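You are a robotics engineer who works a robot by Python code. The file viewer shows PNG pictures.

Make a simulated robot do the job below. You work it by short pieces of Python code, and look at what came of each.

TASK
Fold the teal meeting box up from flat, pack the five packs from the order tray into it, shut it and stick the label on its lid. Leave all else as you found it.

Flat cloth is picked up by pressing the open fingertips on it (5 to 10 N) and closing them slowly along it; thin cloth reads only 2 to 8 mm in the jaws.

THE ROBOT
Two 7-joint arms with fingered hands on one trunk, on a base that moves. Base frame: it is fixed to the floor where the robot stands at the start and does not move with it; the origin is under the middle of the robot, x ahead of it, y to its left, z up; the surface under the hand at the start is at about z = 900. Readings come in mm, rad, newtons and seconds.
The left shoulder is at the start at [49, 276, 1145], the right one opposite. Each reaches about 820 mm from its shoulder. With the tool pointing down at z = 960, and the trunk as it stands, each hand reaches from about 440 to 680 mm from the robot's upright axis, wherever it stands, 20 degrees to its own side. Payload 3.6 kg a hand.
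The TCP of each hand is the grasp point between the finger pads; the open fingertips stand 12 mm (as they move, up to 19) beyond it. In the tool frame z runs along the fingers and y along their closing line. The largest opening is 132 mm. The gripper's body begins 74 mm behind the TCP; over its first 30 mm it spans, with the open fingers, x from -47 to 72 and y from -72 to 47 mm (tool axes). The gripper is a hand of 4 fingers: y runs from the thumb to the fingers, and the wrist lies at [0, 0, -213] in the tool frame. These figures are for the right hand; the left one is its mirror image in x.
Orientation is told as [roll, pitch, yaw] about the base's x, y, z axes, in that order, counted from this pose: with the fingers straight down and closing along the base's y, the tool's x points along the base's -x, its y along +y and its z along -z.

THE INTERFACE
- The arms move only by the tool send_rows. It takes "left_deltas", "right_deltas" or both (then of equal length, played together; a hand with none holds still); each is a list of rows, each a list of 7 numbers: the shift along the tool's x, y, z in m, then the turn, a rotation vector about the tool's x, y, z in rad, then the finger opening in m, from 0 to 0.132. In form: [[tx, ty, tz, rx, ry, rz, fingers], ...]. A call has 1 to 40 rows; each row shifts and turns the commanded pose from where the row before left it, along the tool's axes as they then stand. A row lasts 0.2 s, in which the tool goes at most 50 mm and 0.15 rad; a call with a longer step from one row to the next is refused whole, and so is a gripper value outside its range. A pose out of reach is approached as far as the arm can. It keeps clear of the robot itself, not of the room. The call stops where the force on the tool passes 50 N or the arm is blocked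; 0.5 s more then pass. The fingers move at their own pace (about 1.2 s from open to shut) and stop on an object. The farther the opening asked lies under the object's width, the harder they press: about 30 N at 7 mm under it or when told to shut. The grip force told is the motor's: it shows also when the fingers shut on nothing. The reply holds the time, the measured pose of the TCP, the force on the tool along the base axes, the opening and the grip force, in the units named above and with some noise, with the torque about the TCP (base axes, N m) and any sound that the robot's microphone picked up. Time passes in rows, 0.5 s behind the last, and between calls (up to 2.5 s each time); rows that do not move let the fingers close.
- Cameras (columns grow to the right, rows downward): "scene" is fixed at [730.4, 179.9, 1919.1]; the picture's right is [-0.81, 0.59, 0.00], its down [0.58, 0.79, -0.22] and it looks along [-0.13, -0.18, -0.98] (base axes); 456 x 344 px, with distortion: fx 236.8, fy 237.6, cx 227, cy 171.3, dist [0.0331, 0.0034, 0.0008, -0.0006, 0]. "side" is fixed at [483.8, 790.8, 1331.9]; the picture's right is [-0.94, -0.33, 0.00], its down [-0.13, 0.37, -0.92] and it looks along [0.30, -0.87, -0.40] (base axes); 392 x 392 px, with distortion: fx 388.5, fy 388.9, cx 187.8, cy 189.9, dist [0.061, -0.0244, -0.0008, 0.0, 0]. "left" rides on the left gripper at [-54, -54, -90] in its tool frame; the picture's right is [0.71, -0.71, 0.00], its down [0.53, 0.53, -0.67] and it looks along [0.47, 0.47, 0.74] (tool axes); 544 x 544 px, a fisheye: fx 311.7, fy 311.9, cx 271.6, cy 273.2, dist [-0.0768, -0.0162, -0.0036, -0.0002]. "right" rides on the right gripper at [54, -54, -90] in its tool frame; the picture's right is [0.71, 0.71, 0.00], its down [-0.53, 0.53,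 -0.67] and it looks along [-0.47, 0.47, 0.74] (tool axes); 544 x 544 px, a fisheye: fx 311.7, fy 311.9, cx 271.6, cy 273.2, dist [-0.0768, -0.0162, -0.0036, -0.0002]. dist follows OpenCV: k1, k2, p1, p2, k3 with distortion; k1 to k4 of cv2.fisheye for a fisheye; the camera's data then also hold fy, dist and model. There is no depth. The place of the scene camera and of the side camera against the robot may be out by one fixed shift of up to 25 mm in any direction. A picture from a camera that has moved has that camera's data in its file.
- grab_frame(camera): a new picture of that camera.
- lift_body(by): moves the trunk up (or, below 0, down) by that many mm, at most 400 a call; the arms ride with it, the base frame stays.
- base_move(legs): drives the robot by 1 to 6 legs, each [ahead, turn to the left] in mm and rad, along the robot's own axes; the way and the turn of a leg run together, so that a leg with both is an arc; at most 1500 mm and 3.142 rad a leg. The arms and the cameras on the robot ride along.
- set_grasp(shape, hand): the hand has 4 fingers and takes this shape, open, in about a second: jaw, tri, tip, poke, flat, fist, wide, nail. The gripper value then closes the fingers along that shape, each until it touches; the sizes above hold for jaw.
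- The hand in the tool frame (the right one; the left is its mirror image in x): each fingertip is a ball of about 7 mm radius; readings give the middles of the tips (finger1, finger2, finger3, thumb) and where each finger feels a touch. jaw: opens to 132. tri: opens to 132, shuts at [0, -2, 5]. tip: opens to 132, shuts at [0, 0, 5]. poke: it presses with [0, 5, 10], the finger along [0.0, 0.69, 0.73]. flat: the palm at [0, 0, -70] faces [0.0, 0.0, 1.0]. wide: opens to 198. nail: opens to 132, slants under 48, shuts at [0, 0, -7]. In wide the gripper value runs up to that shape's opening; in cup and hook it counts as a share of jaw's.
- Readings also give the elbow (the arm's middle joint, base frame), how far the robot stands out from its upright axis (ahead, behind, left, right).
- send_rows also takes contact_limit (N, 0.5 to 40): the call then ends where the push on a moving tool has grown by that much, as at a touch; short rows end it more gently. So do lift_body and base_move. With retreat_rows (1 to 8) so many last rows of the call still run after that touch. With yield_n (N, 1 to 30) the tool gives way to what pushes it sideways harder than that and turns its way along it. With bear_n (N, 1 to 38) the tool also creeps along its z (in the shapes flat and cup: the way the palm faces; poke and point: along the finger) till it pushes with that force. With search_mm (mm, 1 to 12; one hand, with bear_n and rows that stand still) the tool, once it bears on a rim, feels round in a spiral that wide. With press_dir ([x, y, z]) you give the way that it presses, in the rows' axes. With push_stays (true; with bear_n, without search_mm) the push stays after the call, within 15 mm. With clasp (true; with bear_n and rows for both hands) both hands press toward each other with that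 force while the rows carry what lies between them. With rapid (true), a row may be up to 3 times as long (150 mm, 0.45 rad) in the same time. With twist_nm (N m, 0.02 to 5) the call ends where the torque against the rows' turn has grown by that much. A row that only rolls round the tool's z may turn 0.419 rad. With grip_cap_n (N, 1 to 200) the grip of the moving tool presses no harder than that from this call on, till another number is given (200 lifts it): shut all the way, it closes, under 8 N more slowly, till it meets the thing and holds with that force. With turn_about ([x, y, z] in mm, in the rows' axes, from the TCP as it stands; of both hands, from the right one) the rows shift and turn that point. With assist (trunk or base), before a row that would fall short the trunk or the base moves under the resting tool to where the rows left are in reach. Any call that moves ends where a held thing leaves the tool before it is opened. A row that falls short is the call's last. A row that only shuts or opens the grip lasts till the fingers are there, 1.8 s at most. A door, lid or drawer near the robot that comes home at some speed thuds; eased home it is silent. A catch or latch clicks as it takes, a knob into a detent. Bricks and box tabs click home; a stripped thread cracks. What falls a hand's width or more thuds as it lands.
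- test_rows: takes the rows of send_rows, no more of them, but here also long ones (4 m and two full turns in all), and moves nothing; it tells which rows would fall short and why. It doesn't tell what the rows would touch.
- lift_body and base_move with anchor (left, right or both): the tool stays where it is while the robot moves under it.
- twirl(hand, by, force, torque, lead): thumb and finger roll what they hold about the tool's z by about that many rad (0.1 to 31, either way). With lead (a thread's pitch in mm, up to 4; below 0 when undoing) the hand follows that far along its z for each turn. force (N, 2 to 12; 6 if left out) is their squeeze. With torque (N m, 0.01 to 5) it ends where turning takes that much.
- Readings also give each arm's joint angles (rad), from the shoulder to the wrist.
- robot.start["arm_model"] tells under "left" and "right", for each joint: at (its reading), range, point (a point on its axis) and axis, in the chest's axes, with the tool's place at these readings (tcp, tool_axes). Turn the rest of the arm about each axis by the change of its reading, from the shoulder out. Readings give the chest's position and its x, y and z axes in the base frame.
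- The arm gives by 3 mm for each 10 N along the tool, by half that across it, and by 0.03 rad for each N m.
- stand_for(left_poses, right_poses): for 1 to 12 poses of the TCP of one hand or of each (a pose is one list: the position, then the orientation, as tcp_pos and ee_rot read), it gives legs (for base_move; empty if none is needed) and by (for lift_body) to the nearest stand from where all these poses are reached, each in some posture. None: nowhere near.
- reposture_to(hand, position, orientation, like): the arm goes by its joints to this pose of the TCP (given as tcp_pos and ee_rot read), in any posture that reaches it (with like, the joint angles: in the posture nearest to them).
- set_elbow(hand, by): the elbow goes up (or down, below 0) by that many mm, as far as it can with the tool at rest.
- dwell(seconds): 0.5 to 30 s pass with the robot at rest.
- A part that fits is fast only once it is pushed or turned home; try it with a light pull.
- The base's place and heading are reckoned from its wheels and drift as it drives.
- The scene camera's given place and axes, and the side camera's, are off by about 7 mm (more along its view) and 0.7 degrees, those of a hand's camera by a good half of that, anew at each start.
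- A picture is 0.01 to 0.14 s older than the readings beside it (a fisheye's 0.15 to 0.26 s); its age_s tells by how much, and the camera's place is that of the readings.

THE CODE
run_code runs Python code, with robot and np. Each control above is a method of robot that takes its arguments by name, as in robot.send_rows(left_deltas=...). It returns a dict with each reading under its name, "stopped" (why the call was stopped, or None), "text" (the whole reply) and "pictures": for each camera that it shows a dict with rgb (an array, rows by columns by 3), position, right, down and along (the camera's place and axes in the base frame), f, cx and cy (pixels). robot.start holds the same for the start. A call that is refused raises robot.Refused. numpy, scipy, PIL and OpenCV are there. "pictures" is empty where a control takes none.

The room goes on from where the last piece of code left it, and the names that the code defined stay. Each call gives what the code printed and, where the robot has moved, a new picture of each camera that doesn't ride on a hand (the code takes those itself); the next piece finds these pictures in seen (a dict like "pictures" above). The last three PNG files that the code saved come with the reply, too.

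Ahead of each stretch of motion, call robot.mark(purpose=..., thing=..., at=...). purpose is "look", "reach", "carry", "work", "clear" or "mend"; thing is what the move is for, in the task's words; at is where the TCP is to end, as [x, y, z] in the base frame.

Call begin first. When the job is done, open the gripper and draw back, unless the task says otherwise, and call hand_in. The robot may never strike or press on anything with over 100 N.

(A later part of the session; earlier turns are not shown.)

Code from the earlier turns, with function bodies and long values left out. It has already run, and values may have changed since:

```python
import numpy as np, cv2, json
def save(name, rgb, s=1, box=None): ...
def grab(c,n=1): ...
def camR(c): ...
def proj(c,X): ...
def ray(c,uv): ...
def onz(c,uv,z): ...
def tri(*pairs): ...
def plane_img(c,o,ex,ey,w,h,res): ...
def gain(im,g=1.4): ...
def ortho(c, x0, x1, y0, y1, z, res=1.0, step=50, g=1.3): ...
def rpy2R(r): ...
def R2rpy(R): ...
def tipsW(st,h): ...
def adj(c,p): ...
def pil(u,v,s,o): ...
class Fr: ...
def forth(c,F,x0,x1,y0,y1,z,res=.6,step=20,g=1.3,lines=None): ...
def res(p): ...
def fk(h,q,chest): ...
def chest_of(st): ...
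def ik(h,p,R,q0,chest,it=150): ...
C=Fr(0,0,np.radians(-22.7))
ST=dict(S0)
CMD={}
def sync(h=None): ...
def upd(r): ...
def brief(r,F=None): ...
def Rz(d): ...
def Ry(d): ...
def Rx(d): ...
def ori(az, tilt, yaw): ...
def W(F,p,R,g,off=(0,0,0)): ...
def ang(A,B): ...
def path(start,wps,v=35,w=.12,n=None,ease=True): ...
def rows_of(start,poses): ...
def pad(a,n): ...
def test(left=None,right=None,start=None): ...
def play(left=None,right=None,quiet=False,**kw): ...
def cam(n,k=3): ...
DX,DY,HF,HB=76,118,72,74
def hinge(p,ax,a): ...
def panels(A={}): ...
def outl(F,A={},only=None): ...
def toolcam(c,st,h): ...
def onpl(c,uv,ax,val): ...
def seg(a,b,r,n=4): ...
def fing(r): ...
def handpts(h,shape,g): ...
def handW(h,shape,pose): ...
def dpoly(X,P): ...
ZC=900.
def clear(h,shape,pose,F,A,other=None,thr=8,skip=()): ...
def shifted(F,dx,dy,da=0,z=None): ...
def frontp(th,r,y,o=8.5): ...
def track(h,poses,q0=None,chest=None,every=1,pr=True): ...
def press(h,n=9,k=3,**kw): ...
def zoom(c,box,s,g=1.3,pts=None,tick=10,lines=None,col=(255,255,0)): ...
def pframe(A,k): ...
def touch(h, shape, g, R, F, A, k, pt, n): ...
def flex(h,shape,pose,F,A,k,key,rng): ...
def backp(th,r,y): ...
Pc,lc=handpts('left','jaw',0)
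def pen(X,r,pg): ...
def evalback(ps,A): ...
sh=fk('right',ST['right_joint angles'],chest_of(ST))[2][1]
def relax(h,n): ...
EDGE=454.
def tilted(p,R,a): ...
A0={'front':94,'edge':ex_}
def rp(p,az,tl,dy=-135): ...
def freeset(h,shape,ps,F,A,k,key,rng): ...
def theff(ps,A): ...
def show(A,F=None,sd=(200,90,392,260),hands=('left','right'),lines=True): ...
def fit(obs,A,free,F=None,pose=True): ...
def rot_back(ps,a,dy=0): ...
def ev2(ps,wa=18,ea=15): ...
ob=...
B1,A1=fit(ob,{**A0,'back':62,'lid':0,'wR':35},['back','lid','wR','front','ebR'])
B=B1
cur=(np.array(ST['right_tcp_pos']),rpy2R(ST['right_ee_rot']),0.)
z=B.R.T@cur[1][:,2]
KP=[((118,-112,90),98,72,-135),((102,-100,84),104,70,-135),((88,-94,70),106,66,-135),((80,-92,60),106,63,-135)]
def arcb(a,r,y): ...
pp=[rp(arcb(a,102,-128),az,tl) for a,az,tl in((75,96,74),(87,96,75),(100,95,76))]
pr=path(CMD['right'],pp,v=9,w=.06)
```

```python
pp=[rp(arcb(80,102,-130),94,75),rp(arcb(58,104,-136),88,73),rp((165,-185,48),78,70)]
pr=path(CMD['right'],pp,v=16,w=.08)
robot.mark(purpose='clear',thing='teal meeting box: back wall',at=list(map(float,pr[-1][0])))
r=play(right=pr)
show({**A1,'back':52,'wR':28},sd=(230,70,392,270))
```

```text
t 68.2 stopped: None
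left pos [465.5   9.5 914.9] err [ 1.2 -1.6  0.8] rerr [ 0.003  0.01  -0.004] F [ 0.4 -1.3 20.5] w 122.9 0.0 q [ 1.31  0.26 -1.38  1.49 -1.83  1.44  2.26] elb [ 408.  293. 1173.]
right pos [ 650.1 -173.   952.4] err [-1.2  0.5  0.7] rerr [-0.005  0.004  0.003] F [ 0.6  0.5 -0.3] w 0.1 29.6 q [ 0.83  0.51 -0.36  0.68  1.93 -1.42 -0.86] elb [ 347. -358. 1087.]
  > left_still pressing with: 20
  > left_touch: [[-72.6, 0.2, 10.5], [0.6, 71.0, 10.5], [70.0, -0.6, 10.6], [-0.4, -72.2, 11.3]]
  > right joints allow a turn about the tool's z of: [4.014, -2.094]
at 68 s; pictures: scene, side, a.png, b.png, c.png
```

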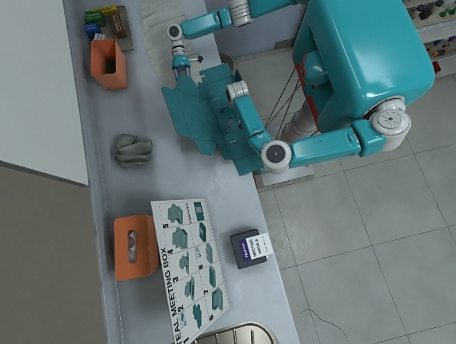

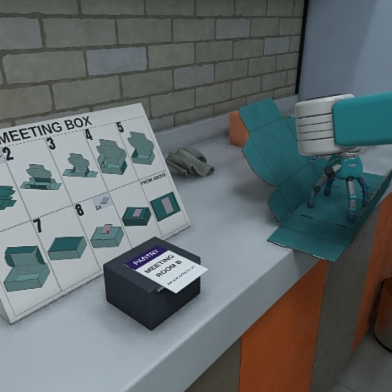

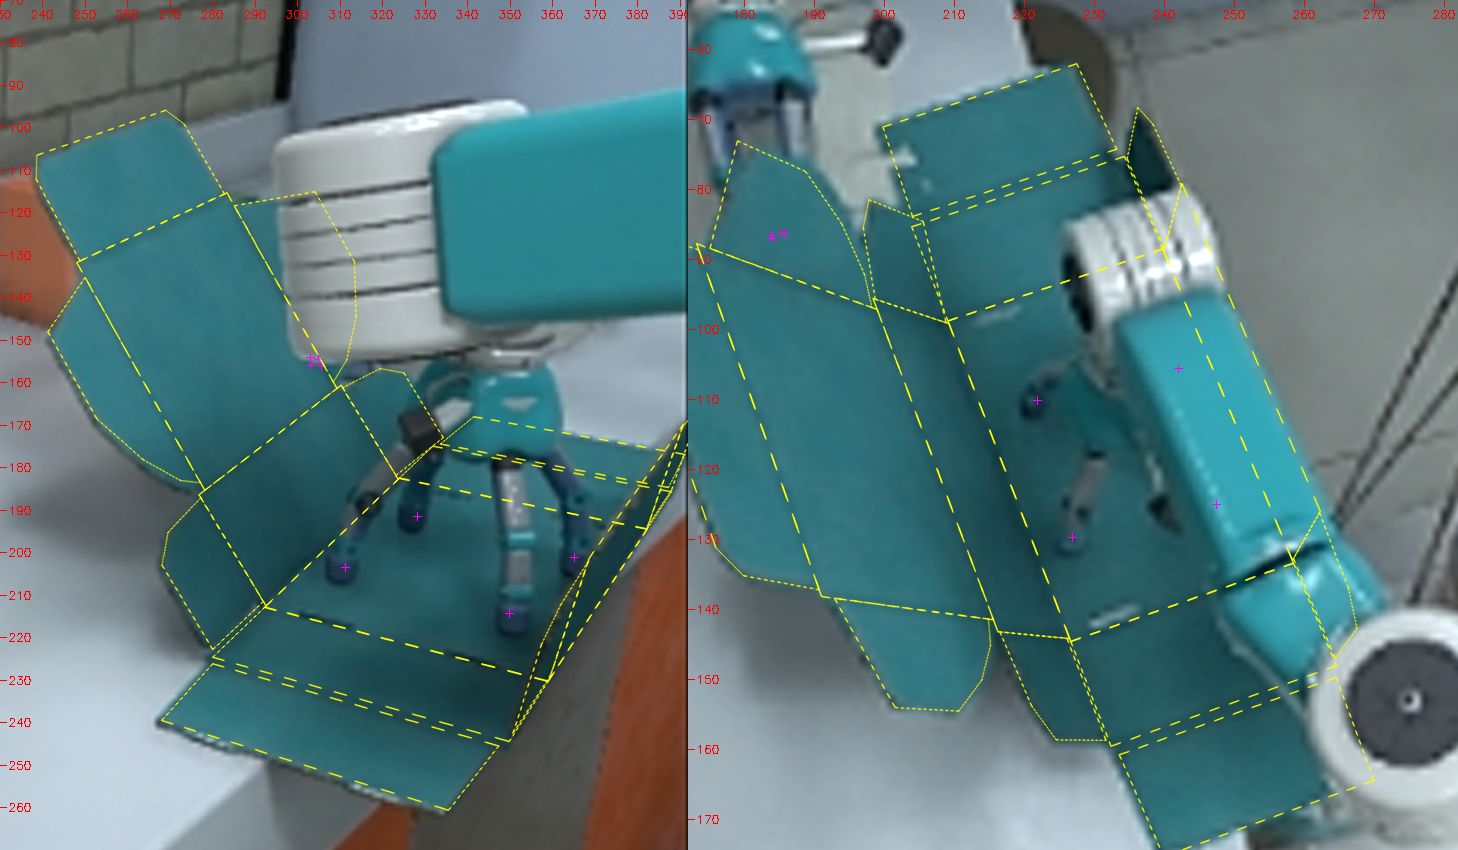

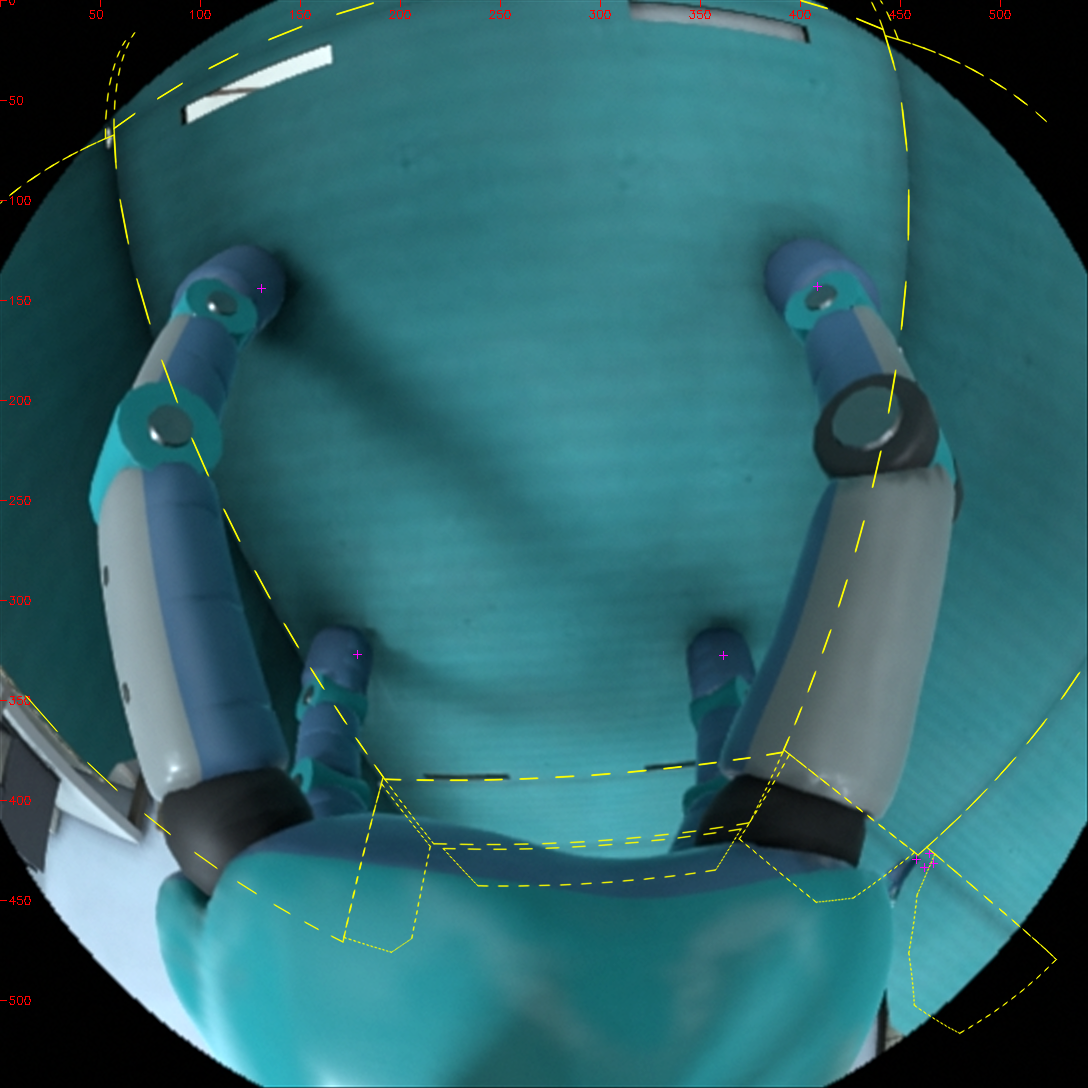

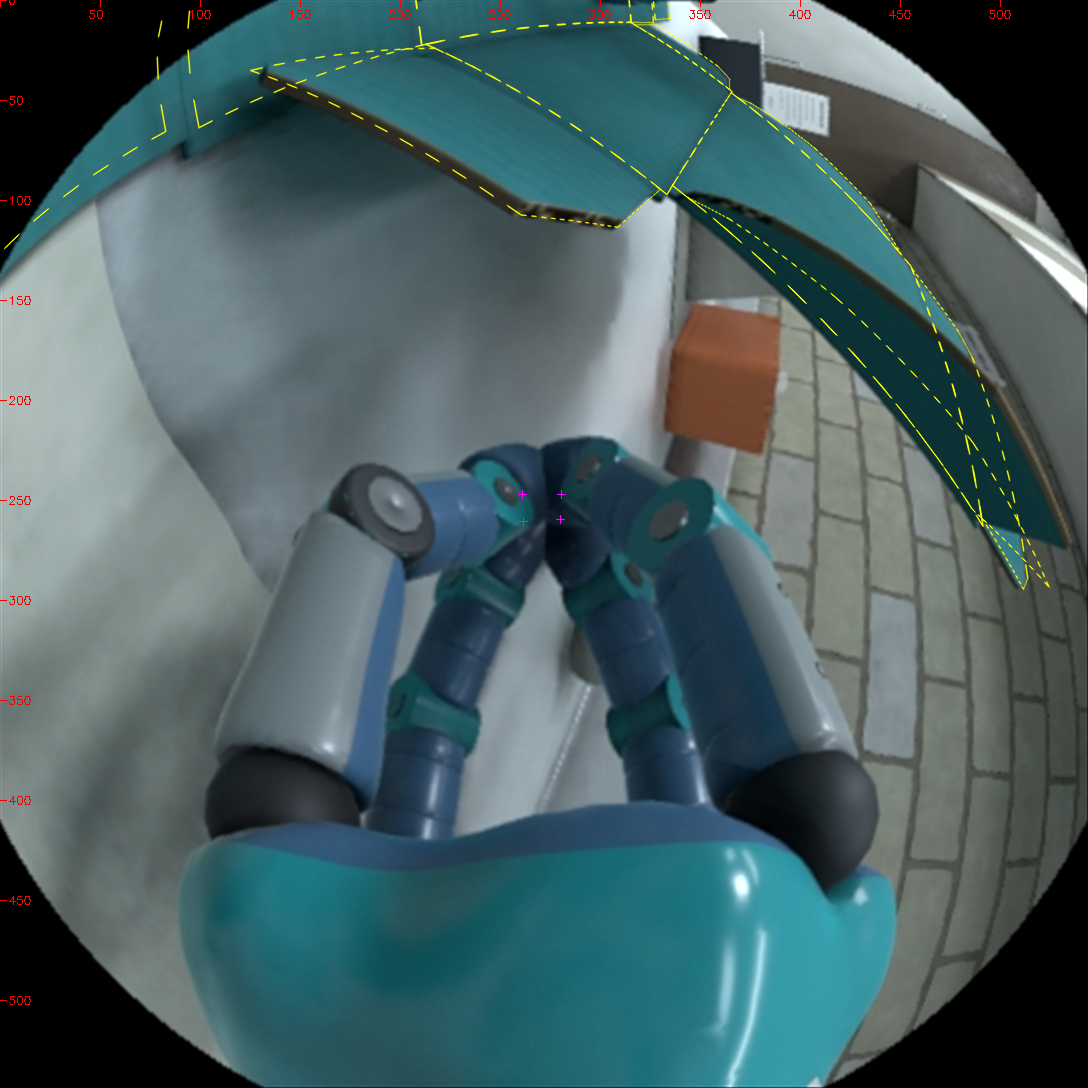

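```python
A1.update(back=52,wR=39,lid=1,front=84,ebR=9)
BP=Fr(*C.w([494,-8,0])[:2],C.a,902)
for az,tl,yaw,x,y in((-68,44,108,-4,62),(-62,46,105,-3,62),(-65,48,100,-4,60),(-58,46,112,0,60),(-62,50,95,-3,58)):
    R_=ori(az,tl,yaw); X=Pc[:,:3]@R_.T; low=X[:,2]-Pc[:,3]; ps=W(BP,[x,y,-low.min()],R_,0)
    print(az,tl,yaw,'z',round(-low.min(),1),'cam',round(low[lc=='cam'].min()-low.min()),[(th,{k:v for k,v in clear('left','jaw',ps,BP,{**A1,'back':th},thr=2).items() if k not in('floor','counter')}) for th in(110,122,134)])
Bs=B; B=BP; A1s=dict(A1)
KP=[((146,-180,24),84,70,-135),((144,-130,22),84,70,-135),((143,-84,22),86,70,-135),((124,-82,42),94,67,-135),((98,-82,55),101,63,-135),((72,-82,58),103,60,-135),((44,-82,50),103,56,-135)]
pp=[rp(*k) for k in KP]
pr=path(CMD['right'],pp,v=14,w=.08)
for ps in pr: print(B.l(ps[0]).round(),'sw %.0f'%np.linalg.norm(ps[0]-213*ps[1][:,2]-sh),ev2(ps,wa=39))
B=Bs
```

```text
-68 44 108 z 15.4 cam 27 [(110, {}), (122, {'lid': (1, 'body'), 'wL': (-13, 'wrist')}), (134, {'lid': (-9, 'body'), 'ebL': (-1, 'cam'), 'wL': (-33, 'wrist')})]
-62 46 105 z 15.4 cam 30 [(110, {}), (122, {'wL': (-1, 'wrist')}), (134, {'lid': (-10, 'body'), 'ebL': (1, 'cam'), 'wL': (-40, 'wrist')})]
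-65 48 100 z 15.4 cam 29 [(110, {}), (122, {'wL': (-1, 'wrist')}), (134, {'lid': (-10, 'body'), 'ebL': (-6, 'cam'), 'wL': (-36, 'wrist')})]
-58 46 112 z 15.4 cam 28 [(110, {}), (122, {'wL': (1, 'wrist')}), (134, {'lid': (-11, 'body'), 'wL': (-38, 'wrist')})]
-62 50 95 z 15.1 cam 33 [(110, {}), (122, {'ebL': (0, 'cam')}), (134, {'lid': (-9, 'body'), 'ebL': (-8, 'cam'), 'wL': (-31, 'wrist')})]
[ 155. -170.   45.] sw 591 (np.float64(1.0), 'wR', 'tip2', 12, [85.0, -168.0, 38.0], 'tip', [76.0, -163.0, 47.0], 'ear', '........', {})
[ 150. -179.   36.] sw 592 (np.float64(1.0), 'wR', 'tip1', 12, [81.0, -173.0, 37.0], 'tip', [71.0, -172.0, 38.0], 'ear', '........', {})
[ 145. -184.   25.] sw 593 (np.float64(1.0), 'wR', 'tip1', 12, [76.0, -178.0, 27.0], 'tip', [66.0, -177.0, 27.0], 'ear', '..tt....', {})
[ 145. -171.   24.] sw 590 (np.float64(1.0), 'wR', 'tip1', 12, [75.0, -165.0, 26.0], 'tip', [65.0, -164.0, 26.0], 'ear', '..ttt...', {})
[ 144. -157.   24.] sw 587 (np.float64(1.0), 'wR', 'tip1', 12, [74.0, -151.0, 26.0], 'tip', [65.0, -150.0, 26.0], 'ear', '..ffff..', {})
[ 144. -143.   24.] sw 584 (np.float64(1.0), 'wR', 'tip2', 12, [73.0, -141.0, 16.0], 'tip', [64.0, -137.0, 26.0], 'ear', '..fffftt', {})
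[ 143. -130.   24.] sw 582 (np.float64(26.0), 'back', 'tip0', 12, [68.0, -123.0, -4.0], 'tip', [68.0, -123.0, -4.0], 'ear', 'ffffff..', {})
[ 144. -116.   24.] sw 581 (np.float64(31.0), 'back', 'f0', 11, [69.0, -117.0, -7.0], 'tip', [68.0, -109.0, -10.0], 'ear', 'ffffffff', {})
[ 144. -103.   24.] sw 581 (np.float64(52.0), 'back', 'f0', 6, [70.0, -123.0, -6.0], 'tip', [60.0, -96.0, -34.0], 'ear', 'bbbbcc..', {})
[143. -89.  24.] sw 583 (np.float64(58.0), 'back', 'f0', 5, [71.0, -117.0, -9.0], 'tip', [56.0, -83.0, -39.0], 'ear', 'bbbcccc.', {})
[135. -86.  33.] sw 581 (np.float64(66.0), 'back', 'f0', 5, [75.0, -114.0, -9.0], 'tip', [54.0, -80.0, -35.0], 'ear', 'bbbcccc.', {})
[126. -87.  43.] sw 579 (np.float64(72.0), 'lid', 'f0', 6, [78.0, -108.0, -8.0], 'tip', [57.0, -80.0, -28.0], 'ear', 'bb..cc..', {})
[115. -86.  51.] sw 575 (np.float64(80.0), 'lid', 'f0', 6, [83.0, -108.0, -8.0], 'tip', [58.0, -80.0, -23.0], 'ear', 'b.......', {})
[102. -86.  56.] sw 568 (np.float64(88.0), 'lid', 'f0', 6, [87.0, -108.0, -8.0], 'tip', [59.0, -81.0, -18.0], 'ear', 'f.......', {})
[ 89. -86.  59.] sw 557 (np.float64(96.0), 'lid', 'f0', 6, [89.0, -107.0, -8.0], 'tip', [60.0, -81.0, -13.0], 'ear', 'ff......', {})
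[ 75. -86.  60.] sw 544 (np.float64(106.0), 'back', 'f3', 7, [60.0, -118.0, -8.0], 'tip', [62.0, -81.0, -11.0], 'ear', 'fff.....', {})
[ 62. -86.  59.] sw 530 (np.float64(118.0), 'back', 'tip3', 12, [55.0, -86.0, -8.0], 'tip', [63.0, -81.0, -11.0], 'ear', 'fff.....', {})
[ 49. -86.  55.] sw 516 (np.float64(131.0), 'back', 'tip3', 12, [57.0, -86.0, -7.0], 'tip', [64.0, -80.0, -12.0], 'ear', 'f.......', {})
[ 45. -86.  53.] sw 512 (np.float64(136.0), 'back', 'tip3', 12, [58.0, -86.0, -8.0], 'tip', [65.0, -80.0, -13.0], 'ear', '........', {})
at 68 s; pictures: none, as the robot has not moved
```

```python
for az,tl,yaw,x,y in((-68,57,88,-4,66),(-64,56,95,-3,66),(-66,55,102,-4,68),(-64,53,108,-3,68)):
    R_=ori(az,tl,yaw); X=Pc[:,:3]@R_.T; low=X[:,2]-Pc[:,3]; ps=W(BP,[x,y,-low.min()],R_,0)
    print(az,tl,yaw,'z',round(-low.min(),1),lc[low.argmin()],'cam',round(low[lc=='cam'].min()-low.min()),'K1',round(low[6::13][:4].min()-low.min()),[(th,{k:v for k,v in clear('left','jaw',ps,BP,{**A1,'back':th},thr=2).items() if k not in('floor','counter')}) for th in(110,122,134)])
Bs=B; B=BP
def ev2(ps,wa=18,ea=15,lo=0):
    P,l=handW('right','jaw',ps); X=B.l(P[:,:3]); A={**A1,'tilt':0,'lid':0,'wR':wa,'ebR':ea}
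    for th in np.arange(150,lo,-1.):
        pn=panels({**A,'back':th}); ks=('back','lid','wR'); D=np.array([dpoly(X,pn[k]) for k in ks])-P[:,3]-1.2
        if D.min()<0: break
    k,i=np.unravel_index(D.argmin(),D.shape); A['back']=th+1
    Mi=np.linalg.inv(hinge([DX,0,0],[0,-1,0],th)); Y=(np.c_[X,np.ones(len(X))]@Mi.T)[:,:3]-[DX,0,0]
    return int(th),ks[k],str(l[i]),int(i%13),Y[i].round().tolist(),'ear',freeset('right','jaw',ps,B,A,'ebR','ebR',range(-10,71,10)),clear('right','jaw',ps,B,A,skip=ks+('ebR',))
for dy in(-270,-300):
  print(dy)
  KP=[((148,-180,28),82,70,dy),((146,-130,26),83,70,dy),((143,-88,26),85,70,dy),((124,-84,42),94,67,dy),((98,-84,55),101,63,dy),((72,-84,58),103,60,dy),((44,-84,50),103,56,dy)]
  pp=[rp(*k) for k in KP]
  pr=path(pp[0],pp[1:],v=16,w=.08)
  for ps in pr: print(B.l(ps[0]).round(),'sw %.0f'%np.linalg.norm(ps[0]-213*ps[1][:,2]-sh),ev2(ps,wa=39,lo=50))
B=Bs
```

```text
-68 57 88 z 15.1 tip0 cam 22 K1 3 [(110, {}), (122, {'ebL': (-6, 'cam')}), (134, {'lid': (0, 'body'), 'ebL': (-17, 'cam'), 'wL': (-11, 'body')})]
-64 56 95 z 15.2 tip0 cam 21 K1 3 [(110, {'efL': (1, 'body')}), (122, {'efL': (1, 'body')}), (134, {'lid': (-2, 'body'), 'efL': (1, 'body'), 'ebL': (-7, 'cam'), 'wL': (-11, 'body')})]
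-66 55 102 z 15.5 tip0 cam 14 K1 3 [(110, {}), (122, {}), (134, {'lid': (-2, 'body'), 'ebL': (0, 'cam'), 'wL': (-11, 'wrist')})]
-64 53 108 z 15.5 tip0 cam 13 K1 5 [(110, {}), (122, {}), (134, {'lid': (-5, 'body'), 'wL': (-16, 'wrist')})]
-270
[ 147. -177.   29.] sw 585 (51, 'back', 'tip3', 12, [72.0, -170.0, -35.0], 'ear', '.........', {})
[ 147. -162.   28.] sw 583 (51, 'back', 'tip3', 12, [71.0, -155.0, -35.0], 'ear', 'ff.......', {'counter': (8, 'f1')})
[ 146. -147.   28.] sw 581 (51, 'back', 'tip2', 12, [60.0, -141.0, -33.0], 'ear', 'ff.......', {'counter': (7, 'f1')})
[ 145. -131.   28.] sw 579 (51, 'back', 'tip2', 12, [60.0, -126.0, -33.0], 'ear', 'fff......', {'counter': (7, 'f1')})
[ 145. -116.   28.] sw 578 (51, 'back', 'f2', 7, [56.0, -137.0, -12.0], 'ear', 'fff......', {'counter': (7, 'f1')})
[ 144. -101.   28.] sw 578 (51, 'back', 'f2', 6, [54.0, -126.0, -6.0], 'ear', 'fffb.....', {'counter': (7, 'f1')})
[139. -90.  30.] sw 579 (59, 'back', 'f2', 6, [53.0, -116.0, -9.0], 'ear', 'bbbb.....', {})
[131. -89.  38.] sw 579 (68, 'back', 'f2', 6, [57.0, -117.0, -9.0], 'ear', 'bff......', {})
[121. -88.  46.] sw 578 (78, 'back', 'f2', 6, [61.0, -118.0, -9.0], 'ear', 'ff.......', {})
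[109. -88.  53.] sw 573 (87, 'back', 'f2', 6, [67.0, -119.0, -8.0], 'ear', 'ff.......', {})
[ 95. -88.  58.] sw 562 (98, 'back', 'f2', 6, [71.0, -119.0, -8.0], 'ear', 'f........', {})
[ 80. -88.  60.] sw 548 (108, 'back', 'f2', 6, [76.0, -119.0, -7.0], 'ear', 'f........', {})
[ 64. -88.  60.] sw 532 (116, 'back', 'f2', 7, [77.0, -114.0, -7.0], 'ear', '.........', {})
[ 50. -88.  55.] sw 517 (130, 'back', 'tip2', 12, [62.0, -86.0, -8.0], 'ear', '.........', {})
[ 45. -88.  53.] sw 512 (135, 'back', 'tip2', 12, [63.0, -86.0, -8.0], 'ear', '.........', {})
-300
[ 147. -177.   29.] sw 585 (51, 'back', 'tip2', 12, [65.0, -170.0, -32.0], 'ear', '.........', {})
[ 147. -162.   28.] sw 583 (51, 'back', 'tip2', 12, [65.0, -155.0, -32.0], 'ear', 'ff.......', {})
[ 146. -147.   28.] sw 581 (51, 'back', 'tip2', 12, [64.0, -140.0, -32.0], 'ear', 'ff.......', {})
[ 145. -131.   28.] sw 579 (51, 'back', 'tip2', 12, [63.0, -125.0, -31.0], 'ear', 'fff......', {})
[ 145. -116.   28.] sw 578 (51, 'back', 'f2', 7, [66.0, -134.0, -8.0], 'ear', 'ffff.....', {})
[ 144. -101.   28.] sw 578 (55, 'back', 'f2', 6, [66.0, -122.0, -6.0], 'ear', 'ffbf.....', {})
[139. -90.  30.] sw 579 (64, 'back', 'f2', 5, [67.0, -119.0, -9.0], 'ear', 'bbb......', {})
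[131. -89.  38.] sw 579 (71, 'back', 'f2', 5, [72.0, -119.0, -9.0], 'ear', 'bb.......', {})
[121. -88.  46.] sw 578 (77, 'back', 'f2', 6, [74.0, -112.0, -8.0], 'ear', 'bb.......', {})
[109. -88.  53.] sw 573 (85, 'wR', 'f2', 6, [79.0, -113.0, -7.0], 'ear', 'b........', {})
[ 95. -88.  58.] sw 562 (95, 'wR', 'f2', 6, [83.0, -113.0, -8.0], 'ear', '.........', {})
[ 80. -88.  60.] sw 548 (104, 'wR', 'f2', 6, [87.0, -112.0, -7.0], 'ear', '.........', {})
[ 64. -88.  60.] sw 533 (115, 'back', 'tip1', 12, [54.0, -88.0, -8.0], 'ear', 'f........', {})
[ 50. -88.  55.] sw 517 (130, 'back', 'tip1', 12, [55.0, -88.0, -8.0], 'ear', 'f........', {})
[ 45. -88.  53.] sw 512 (135, 'back', 'tip1', 12, [56.0, -88.0, -7.0], 'ear', '.........', {})
at 68 s; pictures: none, as the robot has not moved
```

```python
relax('left',20)
p0,R0_,g=CMD['left']; Cl=C.l(p0); print(Cl)
Rl=ori(0,0,135)
pl=path(CMD['left'],[(C.w([Cl[0]+2,Cl[1],917.5]),R0_,.122),W(BP,[23,19,15.5],Rl,.122)],v=7)
Bs=B; B=BP
w1=rp((152,-205,42),80,70,-205); w2=rp((148,-190,30),82,70,-275)
pr=path(CMD['right'],[w1,w2],v=20,w=.14)
pl=path(CMD['left'],[(C.w([Cl[0]+2,Cl[1],917.5]),R0_,.122),W(BP,[23,19,15.5],Rl,.122)],v=7,n=len(pr)-4)
for ps in pr[::2]: print(clear('right','jaw',ps,Bs,A1),clear('right','jaw',ps,BP,A1))
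t=test(left=pl,right=pr)
if 'every row' in t['text']:
    robot.mark(purpose='mend',thing='teal meeting box: set it square at the edge',at=list(map(float,pl[-1][0])))
    play(left=pl,right=pr); print(B.l(tipsW(ST,'left')))
    show(A1,sd=(210,70,392,270))
```

```text
[465.503   9.474 908.9  ]
{} {}
{} {}
{} {}
{} {}
{} {}
{} {}
{} {}
{} {}
{} {}
{} {}
TEST 19 every row is in reach
left fingertips at the last pose, as now bent (base frame): [[455.0, -125.0, 908.0], [418.0, -213.0, 908.0], [507.0, -250.0, 909.0], [544.0, -162.0, 907.0]]
right fingertips at the last pose, as now bent (base frame): [[520.0, -432.0, 931.0], [515.0, -431.0, 927.0], [512.0, -427.0, 932.0], [516.0, -430.0, 937.0]]
t 72.6 stopped: None
left pos [515.5  12.  913.3] err [-1.5  1.  -4.2] rerr [-0.001 -0.004  0.001] F [0.3 0.4 1.2] w 122.2 0.0 q [ 1.33  0.23 -1.36  1.28 -1.8   1.42  2.08] elb [ 409.  280. 1176.]
right pos [ 639.5 -202.5  934.5] err [-1.9  0.1  0.8] rerr [-0.004  0.007  0.003] F [ 0.3  0.4 -0.2] w 0.1 30.4 q [ 0.79  0.61 -0.55  0.72  2.15 -1.34  1.53] elb [ 335. -390. 1088.]
  > left_touch: [[-70.4, -0.5, 10.9], [0.0, 68.1, 10.7], -, [-0.3, -67.9, 10.6]]
  > left joints allow a turn about the tool's z of: [5.061, -0.873]
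  > right joints allow a turn about the tool's z of: [1.571, -4.538]
[[-26.105  68.495   6.397]
 [-26.079 -28.309   6.266]
 [ 68.603 -28.568   6.501]
 [ 69.568  68.66    6.036]]
at 73 s; pictures: scene, side, a.png, b.png, c.png
```

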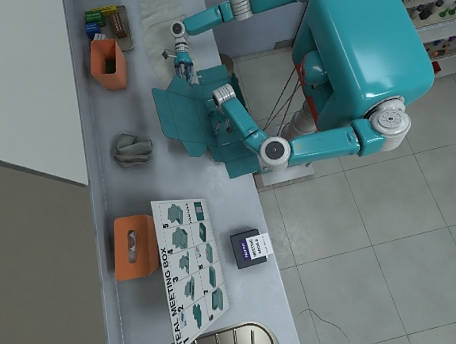

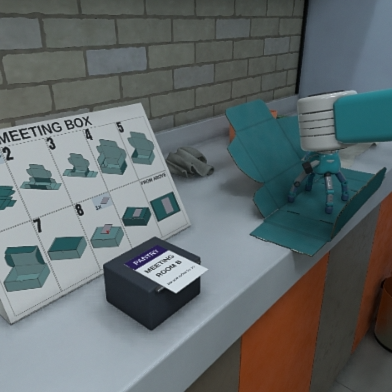

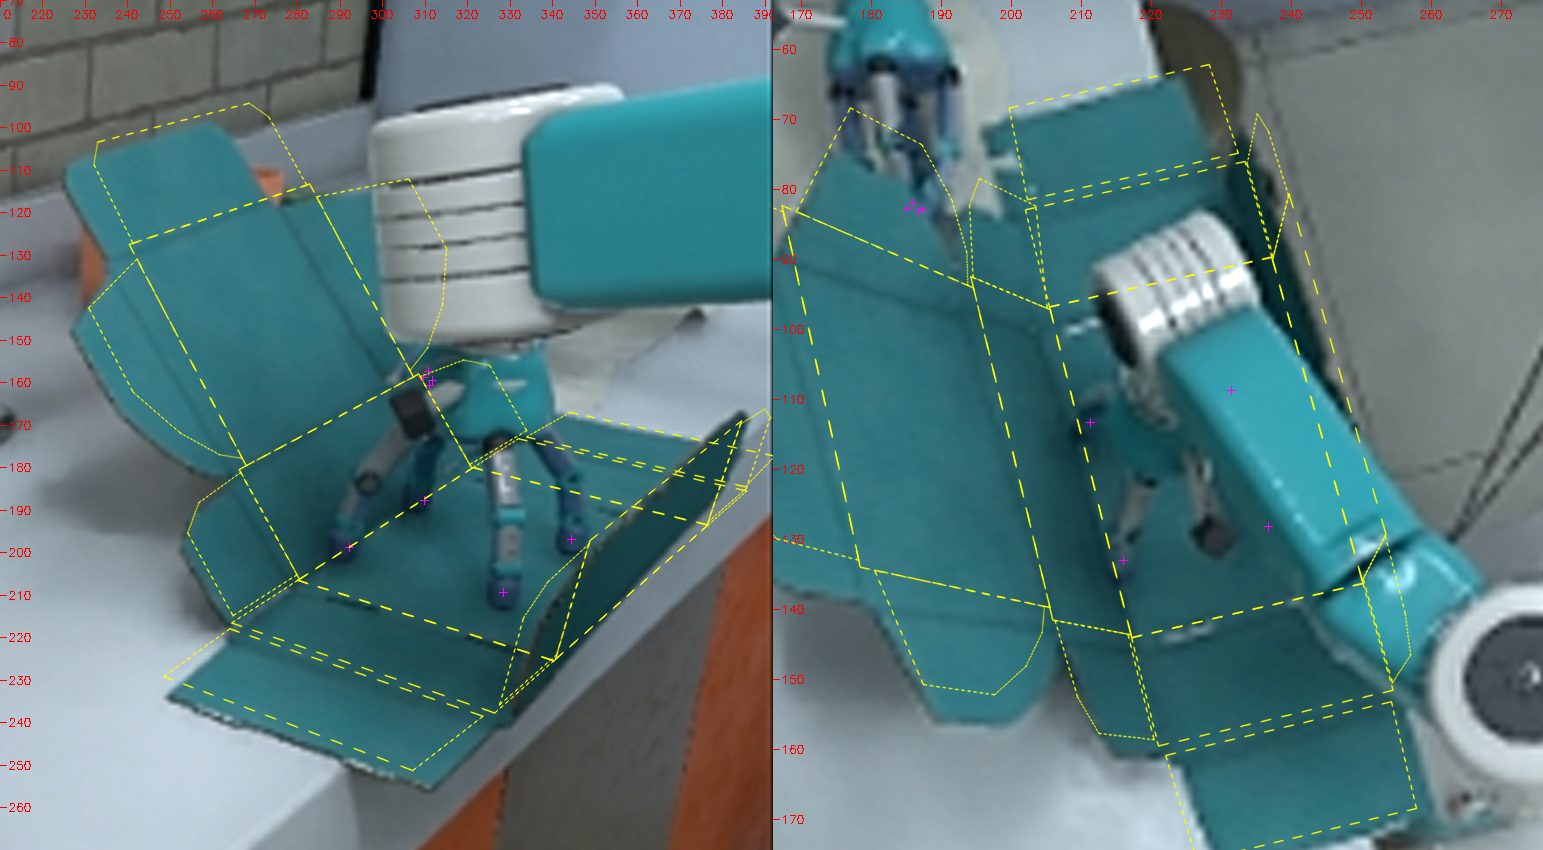

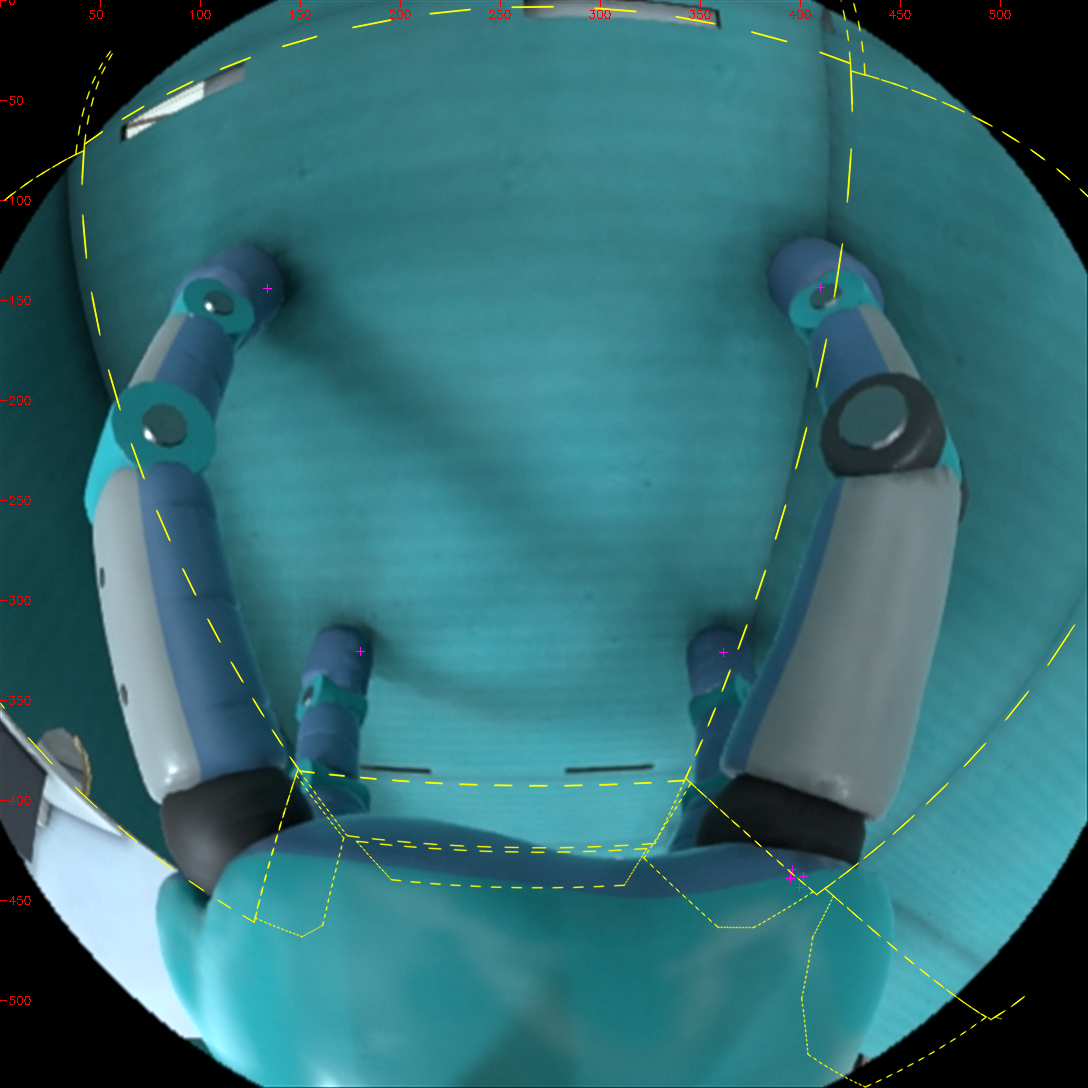

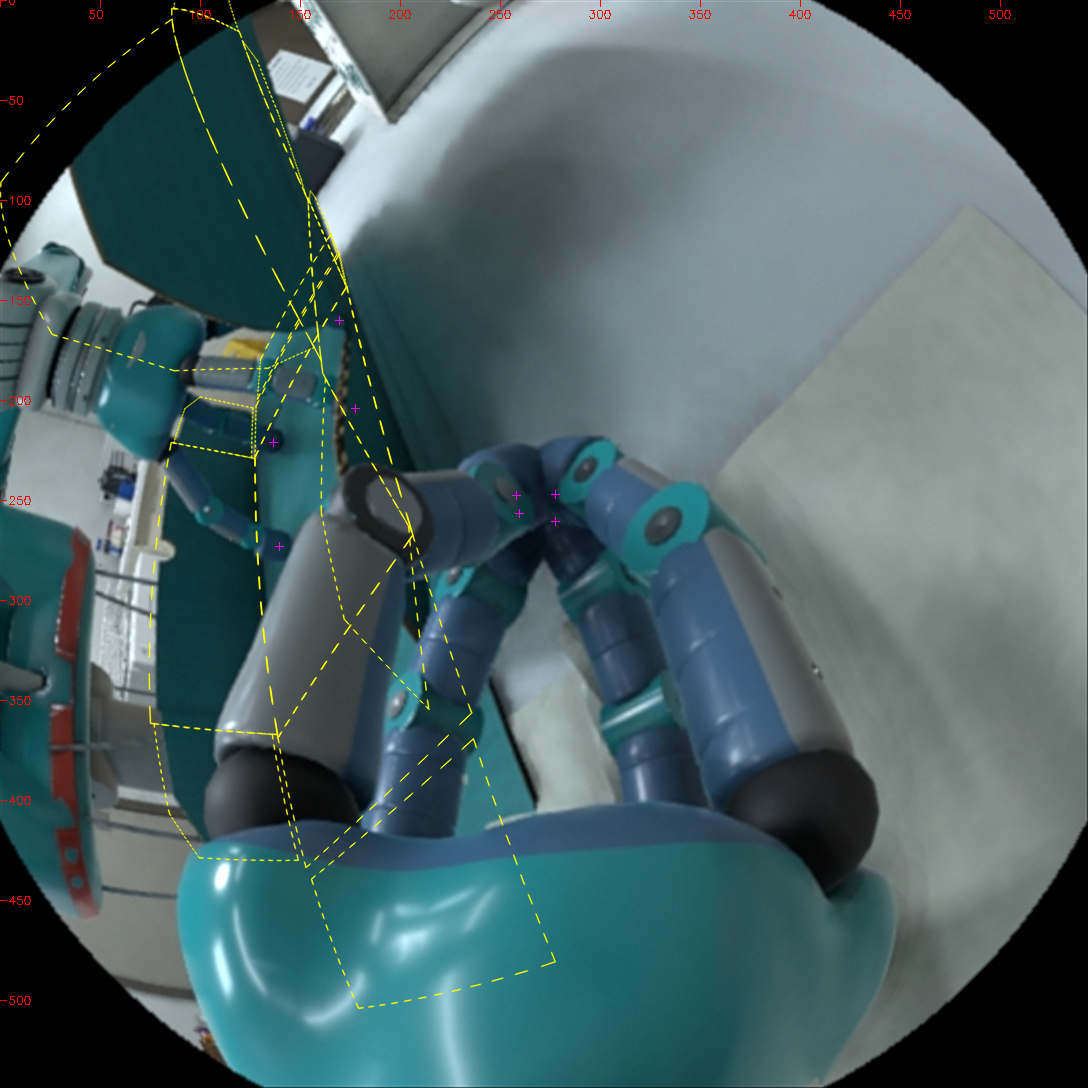

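```python
def relax(h,n):
    sync(h); p,R,g=CMD[h]; CMD[h]=(p-[0,0,.54*n],R,g)
ob=[('d',166,698,'inL',2),('d',434,791,'inL',3),('d',71,333,'wL',4),('d',228,625,'ebL',1),('d',237,473,'lid',3),('d',745,411,'efR',2),
('s',1178,78,'inR',3),('s',984,129,'inR',2),('s',941,724,'wL',4),('s',1016,723,'wL',3),('s',1115,755,'ebL',2),('s',965,333,'lid',0),
('r',105,262,'wR',3),('r',70,165,'wR',4),('l',828,25,'floor',2),('l',68,130,'floor',3),('l',690,773,'floor',1)]
B,A1=fit(ob,{**A1,'back':48},['back','lid','wR','front'])
print(B.l(tipsW(ST,'left')), B.l(C.w([[EDGE,-200,ZC],[EDGE,0,ZC],[EDGE,200,ZC]])))
sync('left'); p0,R0_,g=CMD['left']; CMD['left']=(p0-[0,0,.6],R0_,g)
Rh=ori(-65,53,105)
pl=path(CMD['left'],[(p0+B.R@[-8,2,12],R0_,.115),W(B,[4,38,34],ori(-65,22,125),.03),W(B,[-3,62,19],Rh,0)],v=12,w=.1)
for ps in pl: print(clear('left','jaw',ps,B,A1,thr=6),end=' ')
track('left',pl,every=4)
KP=[((148,-150,26),82,70,-275),((148,-95,26),83,70,-275),((140,-86,31),86,69,-275),((124,-84,42),93,67,-275),((98,-84,55),100,63,-275),((72,-84,58),103,60,-275),((44,-84,50),103,56,-275)]
pp=[rp(*k) for k in KP]
pr=path(CMD['right'],pp,v=16,w=.08)
for ps in pr: print(B.l(ps[0]).round(),'sw %.0f'%np.linalg.norm(ps[0]-213*ps[1][:,2]-sh),ev2(ps,wa=35,lo=46))
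t=test(left=pl); t=test(right=pr)
```

```text
shift [1.7 9.8 3.2] {'back': 49.0, 'lid': 3.9, 'wR': 41.2, 'front': 85.3} C [495.7   1.8 902. ] 3.2
res [[1.6, -1.5], [-0.2, -2.0], [1.1, -4.5], [1.8, 1.4], [-1.7, 1.8], [-0.3, 1.6], [4.6, -0.4], [2.7, 0.9], [-0.0, -1.6], [-2.1, 0.7], [0.2, 0.4], [-1.0, -6.9], [-1.8, -1.8], [-3.3, -11.6], [-1.3, -3.5], [1.5, 1.5], [8.4, -4.3]]
[[-24.463  60.179   6.397]
 [-29.829 -36.475   6.266]
 [ 64.692 -42.008   6.501]
 [ 71.071  55.015   6.036]] [[ -52.846 -199.137   -2.   ]
 [ -41.706    0.552   -2.   ]
 [ -30.565  200.242   -2.   ]]
{'floor': (2, 'tip0'), 'back': (5, 'tip3'), 'counter': (5, 'tip0')} {} {} {} {} {} {} {} {} {} {} {} {'floor': (4, 'tip0'), 'efL': (4, 'body')} {'floor': (2, 'tip0'), 'efL': (3, 'body'), 'counter': (5, 'tip0')} 0 [512.  12. 917.] [ 1.37  0.24 -1.4   1.29 -1.75  1.39  2.11] marg 0.62 j6 err 0 0.00 sw 514 elb [ 413.  279. 1186.]
4 [500.  33. 935.] [ 1.37  0.5  -1.47  1.68 -1.84  1.11  2.21] marg 0.80 j7 err 0 0.00 sw 445 elb [ 415.  356. 1209.]
8 [493.  51. 934.] [ 1.14  0.7  -1.39  1.94 -2.22  0.88  2.16] marg 0.58 j4 err 0 0.00 sw 388 elb [ 381.  435. 1166.]
12 [489.  63. 923.] [ 0.77  0.77 -1.18  1.99 -2.47  0.64  1.81] marg 0.39 j5 err 0 0.00 sw 376 elb [ 313.  480. 1089.]
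13 [489.  64. 921.] [ 0.71  0.75 -1.13  1.98 -2.46  0.64  1.73] marg 0.40 j5 err 0 0.00 sw 377 elb [ 302.  481. 1076.]
[ 136. -205.   31.] sw 590 (47, 'wR', 'tip3', 12, [69.0, -198.0, -21.0], 'ear', '.........', {})
[ 141. -191.   30.] sw 594 (47, 'wR', 'tip3', 12, [71.0, -184.0, -25.0], 'ear', '.........', {})
[ 144. -176.   28.] sw 596 (47, 'back', 'tip3', 12, [72.0, -169.0, -28.0], 'ear', 'f........', {'counter': (8, 'f1')})
[ 147. -161.   28.] sw 597 (47, 'back', 'tip2', 12, [63.0, -155.0, -29.0], 'ear', 'ff.......', {'counter': (7, 'f1')})
[ 148. -146.   28.] sw 597 (47, 'back', 'tip2', 12, [64.0, -140.0, -30.0], 'ear', 'fff......', {'counter': (7, 'f1')})
[ 150. -131.   28.] sw 596 (47, 'wR', 'f3', 6, [96.0, -150.0, -11.0], 'ear', 'fff......', {'counter': (7, 'f1')})
[ 150. -116.   28.] sw 595 (47, 'back', 'f2', 7, [62.0, -136.0, -11.0], 'ear', 'ffff.....', {'counter': (7, 'f1')})
[ 148. -101.   28.] sw 592 (47, 'back', 'f2', 6, [58.0, -125.0, -4.0], 'ear', 'bbbbf....', {'counter': (7, 'f1')})
[140. -91.  33.] sw 590 (61, 'back', 'f2', 6, [57.0, -116.0, -9.0], 'ear', 'bbbb.....', {})
[131. -89.  39.] sw 591 (69, 'back', 'f2', 6, [59.0, -116.0, -8.0], 'ear', 'bbff.....', {})
[121. -88.  46.] sw 590 (79, 'back', 'f2', 6, [63.0, -117.0, -9.0], 'ear', 'bf.......', {})
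[108. -88.  54.] sw 584 (89, 'back', 'f2', 6, [69.0, -118.0, -9.0], 'ear', 'f........', {})
[ 94. -88.  58.] sw 574 (99, 'back', 'f2', 6, [74.0, -118.0, -9.0], 'ear', '.........', {})
[ 79. -88.  60.] sw 563 (108, 'back', 'f2', 6, [78.0, -118.0, -7.0], 'ear', '.........', {})
[ 64. -88.  60.] sw 547 (116, 'back', 'tip2', 12, [60.0, -85.0, -7.0], 'ear', '.........', {})
[ 50. -88.  55.] sw 532 (130, 'back', 'tip2', 12, [62.0, -85.0, -8.0], 'ear', '.........', {})
[ 45. -88.  53.] sw 527 (134, 'back', 'tip2', 12, [63.0, -85.0, -7.0], 'ear', '.........', {})
TEST 14 every row is in reach
left fingertips at the last pose, as now bent (base frame): [[485.0, -92.0, 865.0], [410.0, -133.0, 909.0], [469.0, -175.0, 972.0], [544.0, -134.0, 928.0]]
TEST 17 every row is in reach
right fingertips at the last pose, as now bent (base frame): [[476.0, -283.0, 950.0], [470.0, -284.0, 946.0], [466.0, -281.0, 951.0], [471.0, -281.0, 956.0]]
at 73 s; pictures: scene, side
```

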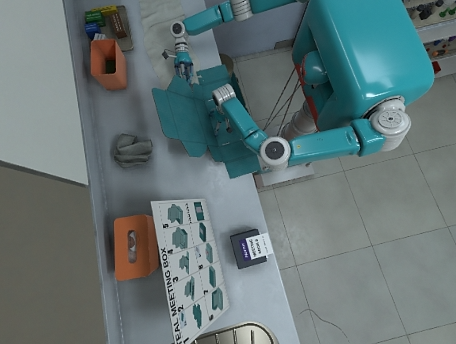

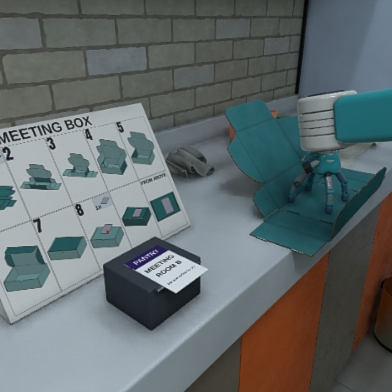

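```python
KP=[((147,-150,26),79,70,-275),((146,-95,26),80,70,-275),((139,-86,31),84,69,-275),((124,-84,42),92,67,-275),((98,-84,55),100,63,-275),((72,-84,58),103,60,-275),((43,-84,49),103,56,-275)]
pp=[rp(*k) for k in KP]
robot.mark(purpose='reach',thing='teal meeting box: hold the floor down',at=list(map(float,pl[-1][0])))
play(left=pl,right=path(CMD['right'],pp[:1],n=len(pl)-4),quiet=True); press('left',22,k=5)
pr=path(CMD['right'],pp[1:5],v=10,w=.07)
robot.mark(purpose='work',thing='teal meeting box: crease the back wall',at=list(map(float,pp[-1][0])))
r=play(right=pr+[pr[-1]]*2,contact_limit=14)
show({**A1,'back':96},sd=(210,50,392,270))
```

```text
t 77.2 stopped: None
left pos [491.   64.9 917.2] err [ 1.8  1.4 -3.8] rerr [-0.002 -0.015 -0.009] F [-1.1  5.9 22.9] w 0.0 30.1 q [ 0.83  0.8  -1.29  1.98 -2.56  0.54  1.91] elb [ 322.  483. 1105.]
right pos [ 648.7 -142.5  929.7] err [-1.4  2.  -0. ] rerr [-0.005  0.005  0.   ] F [ 0.4 -0.5 -0.5] w 0.1 29.9 q [ 0.81  0.52 -0.56  0.75  2.1  -1.24  1.58] elb [ 341. -362. 1078.]
  > left_mean force: [1.1, 3.63, 14.76]
  > left_still pressing with: 22
  > left_touch: [[-20.1, 1.3, -3.5], -, -, -]
  > right_mean force: [-0.08, -0.72, 0.05]
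  > left joints allow a turn about the tool's z of: [5.411, -2.443]
t 82.5 stopped: None
left pos [488.8  63.2 917.5] err [-2.2 -1.7  0.3] rerr [-0.005  0.003 -0.001] F [-3.2  2.1 20.1] w 0.0 30.1 q [ 0.83  0.8  -1.29  1.98 -2.56  0.54  1.91] elb [ 319.  484. 1105.]
right pos [597.1 -80.2 959.9] err [-2.1  0.8  0.6] rerr [-0.008  0.005  0.004] F [ 2.2 -0.1 -0.6] w 0.1 29.8 q [ 0.94  0.5  -0.72  0.85  2.05 -1.42  1.63] elb [ 366. -342. 1104.]
  > left_mean force: [-2.43, 3.37, 20.93]
  > left_still pressing with: 22
  > left_touch: [[-21.0, 0.7, -3.9], -, -, -]
  > right_mean force: [1.74, -0.7, -0.81]
  > right_touch: [-, -, [-37.1, 0.0, -31.6], -]
  > right joints allow a turn about the tool's z of: [1.396, -4.538]
at 83 s; pictures: scene, side, a.png, b.png, c.png
```

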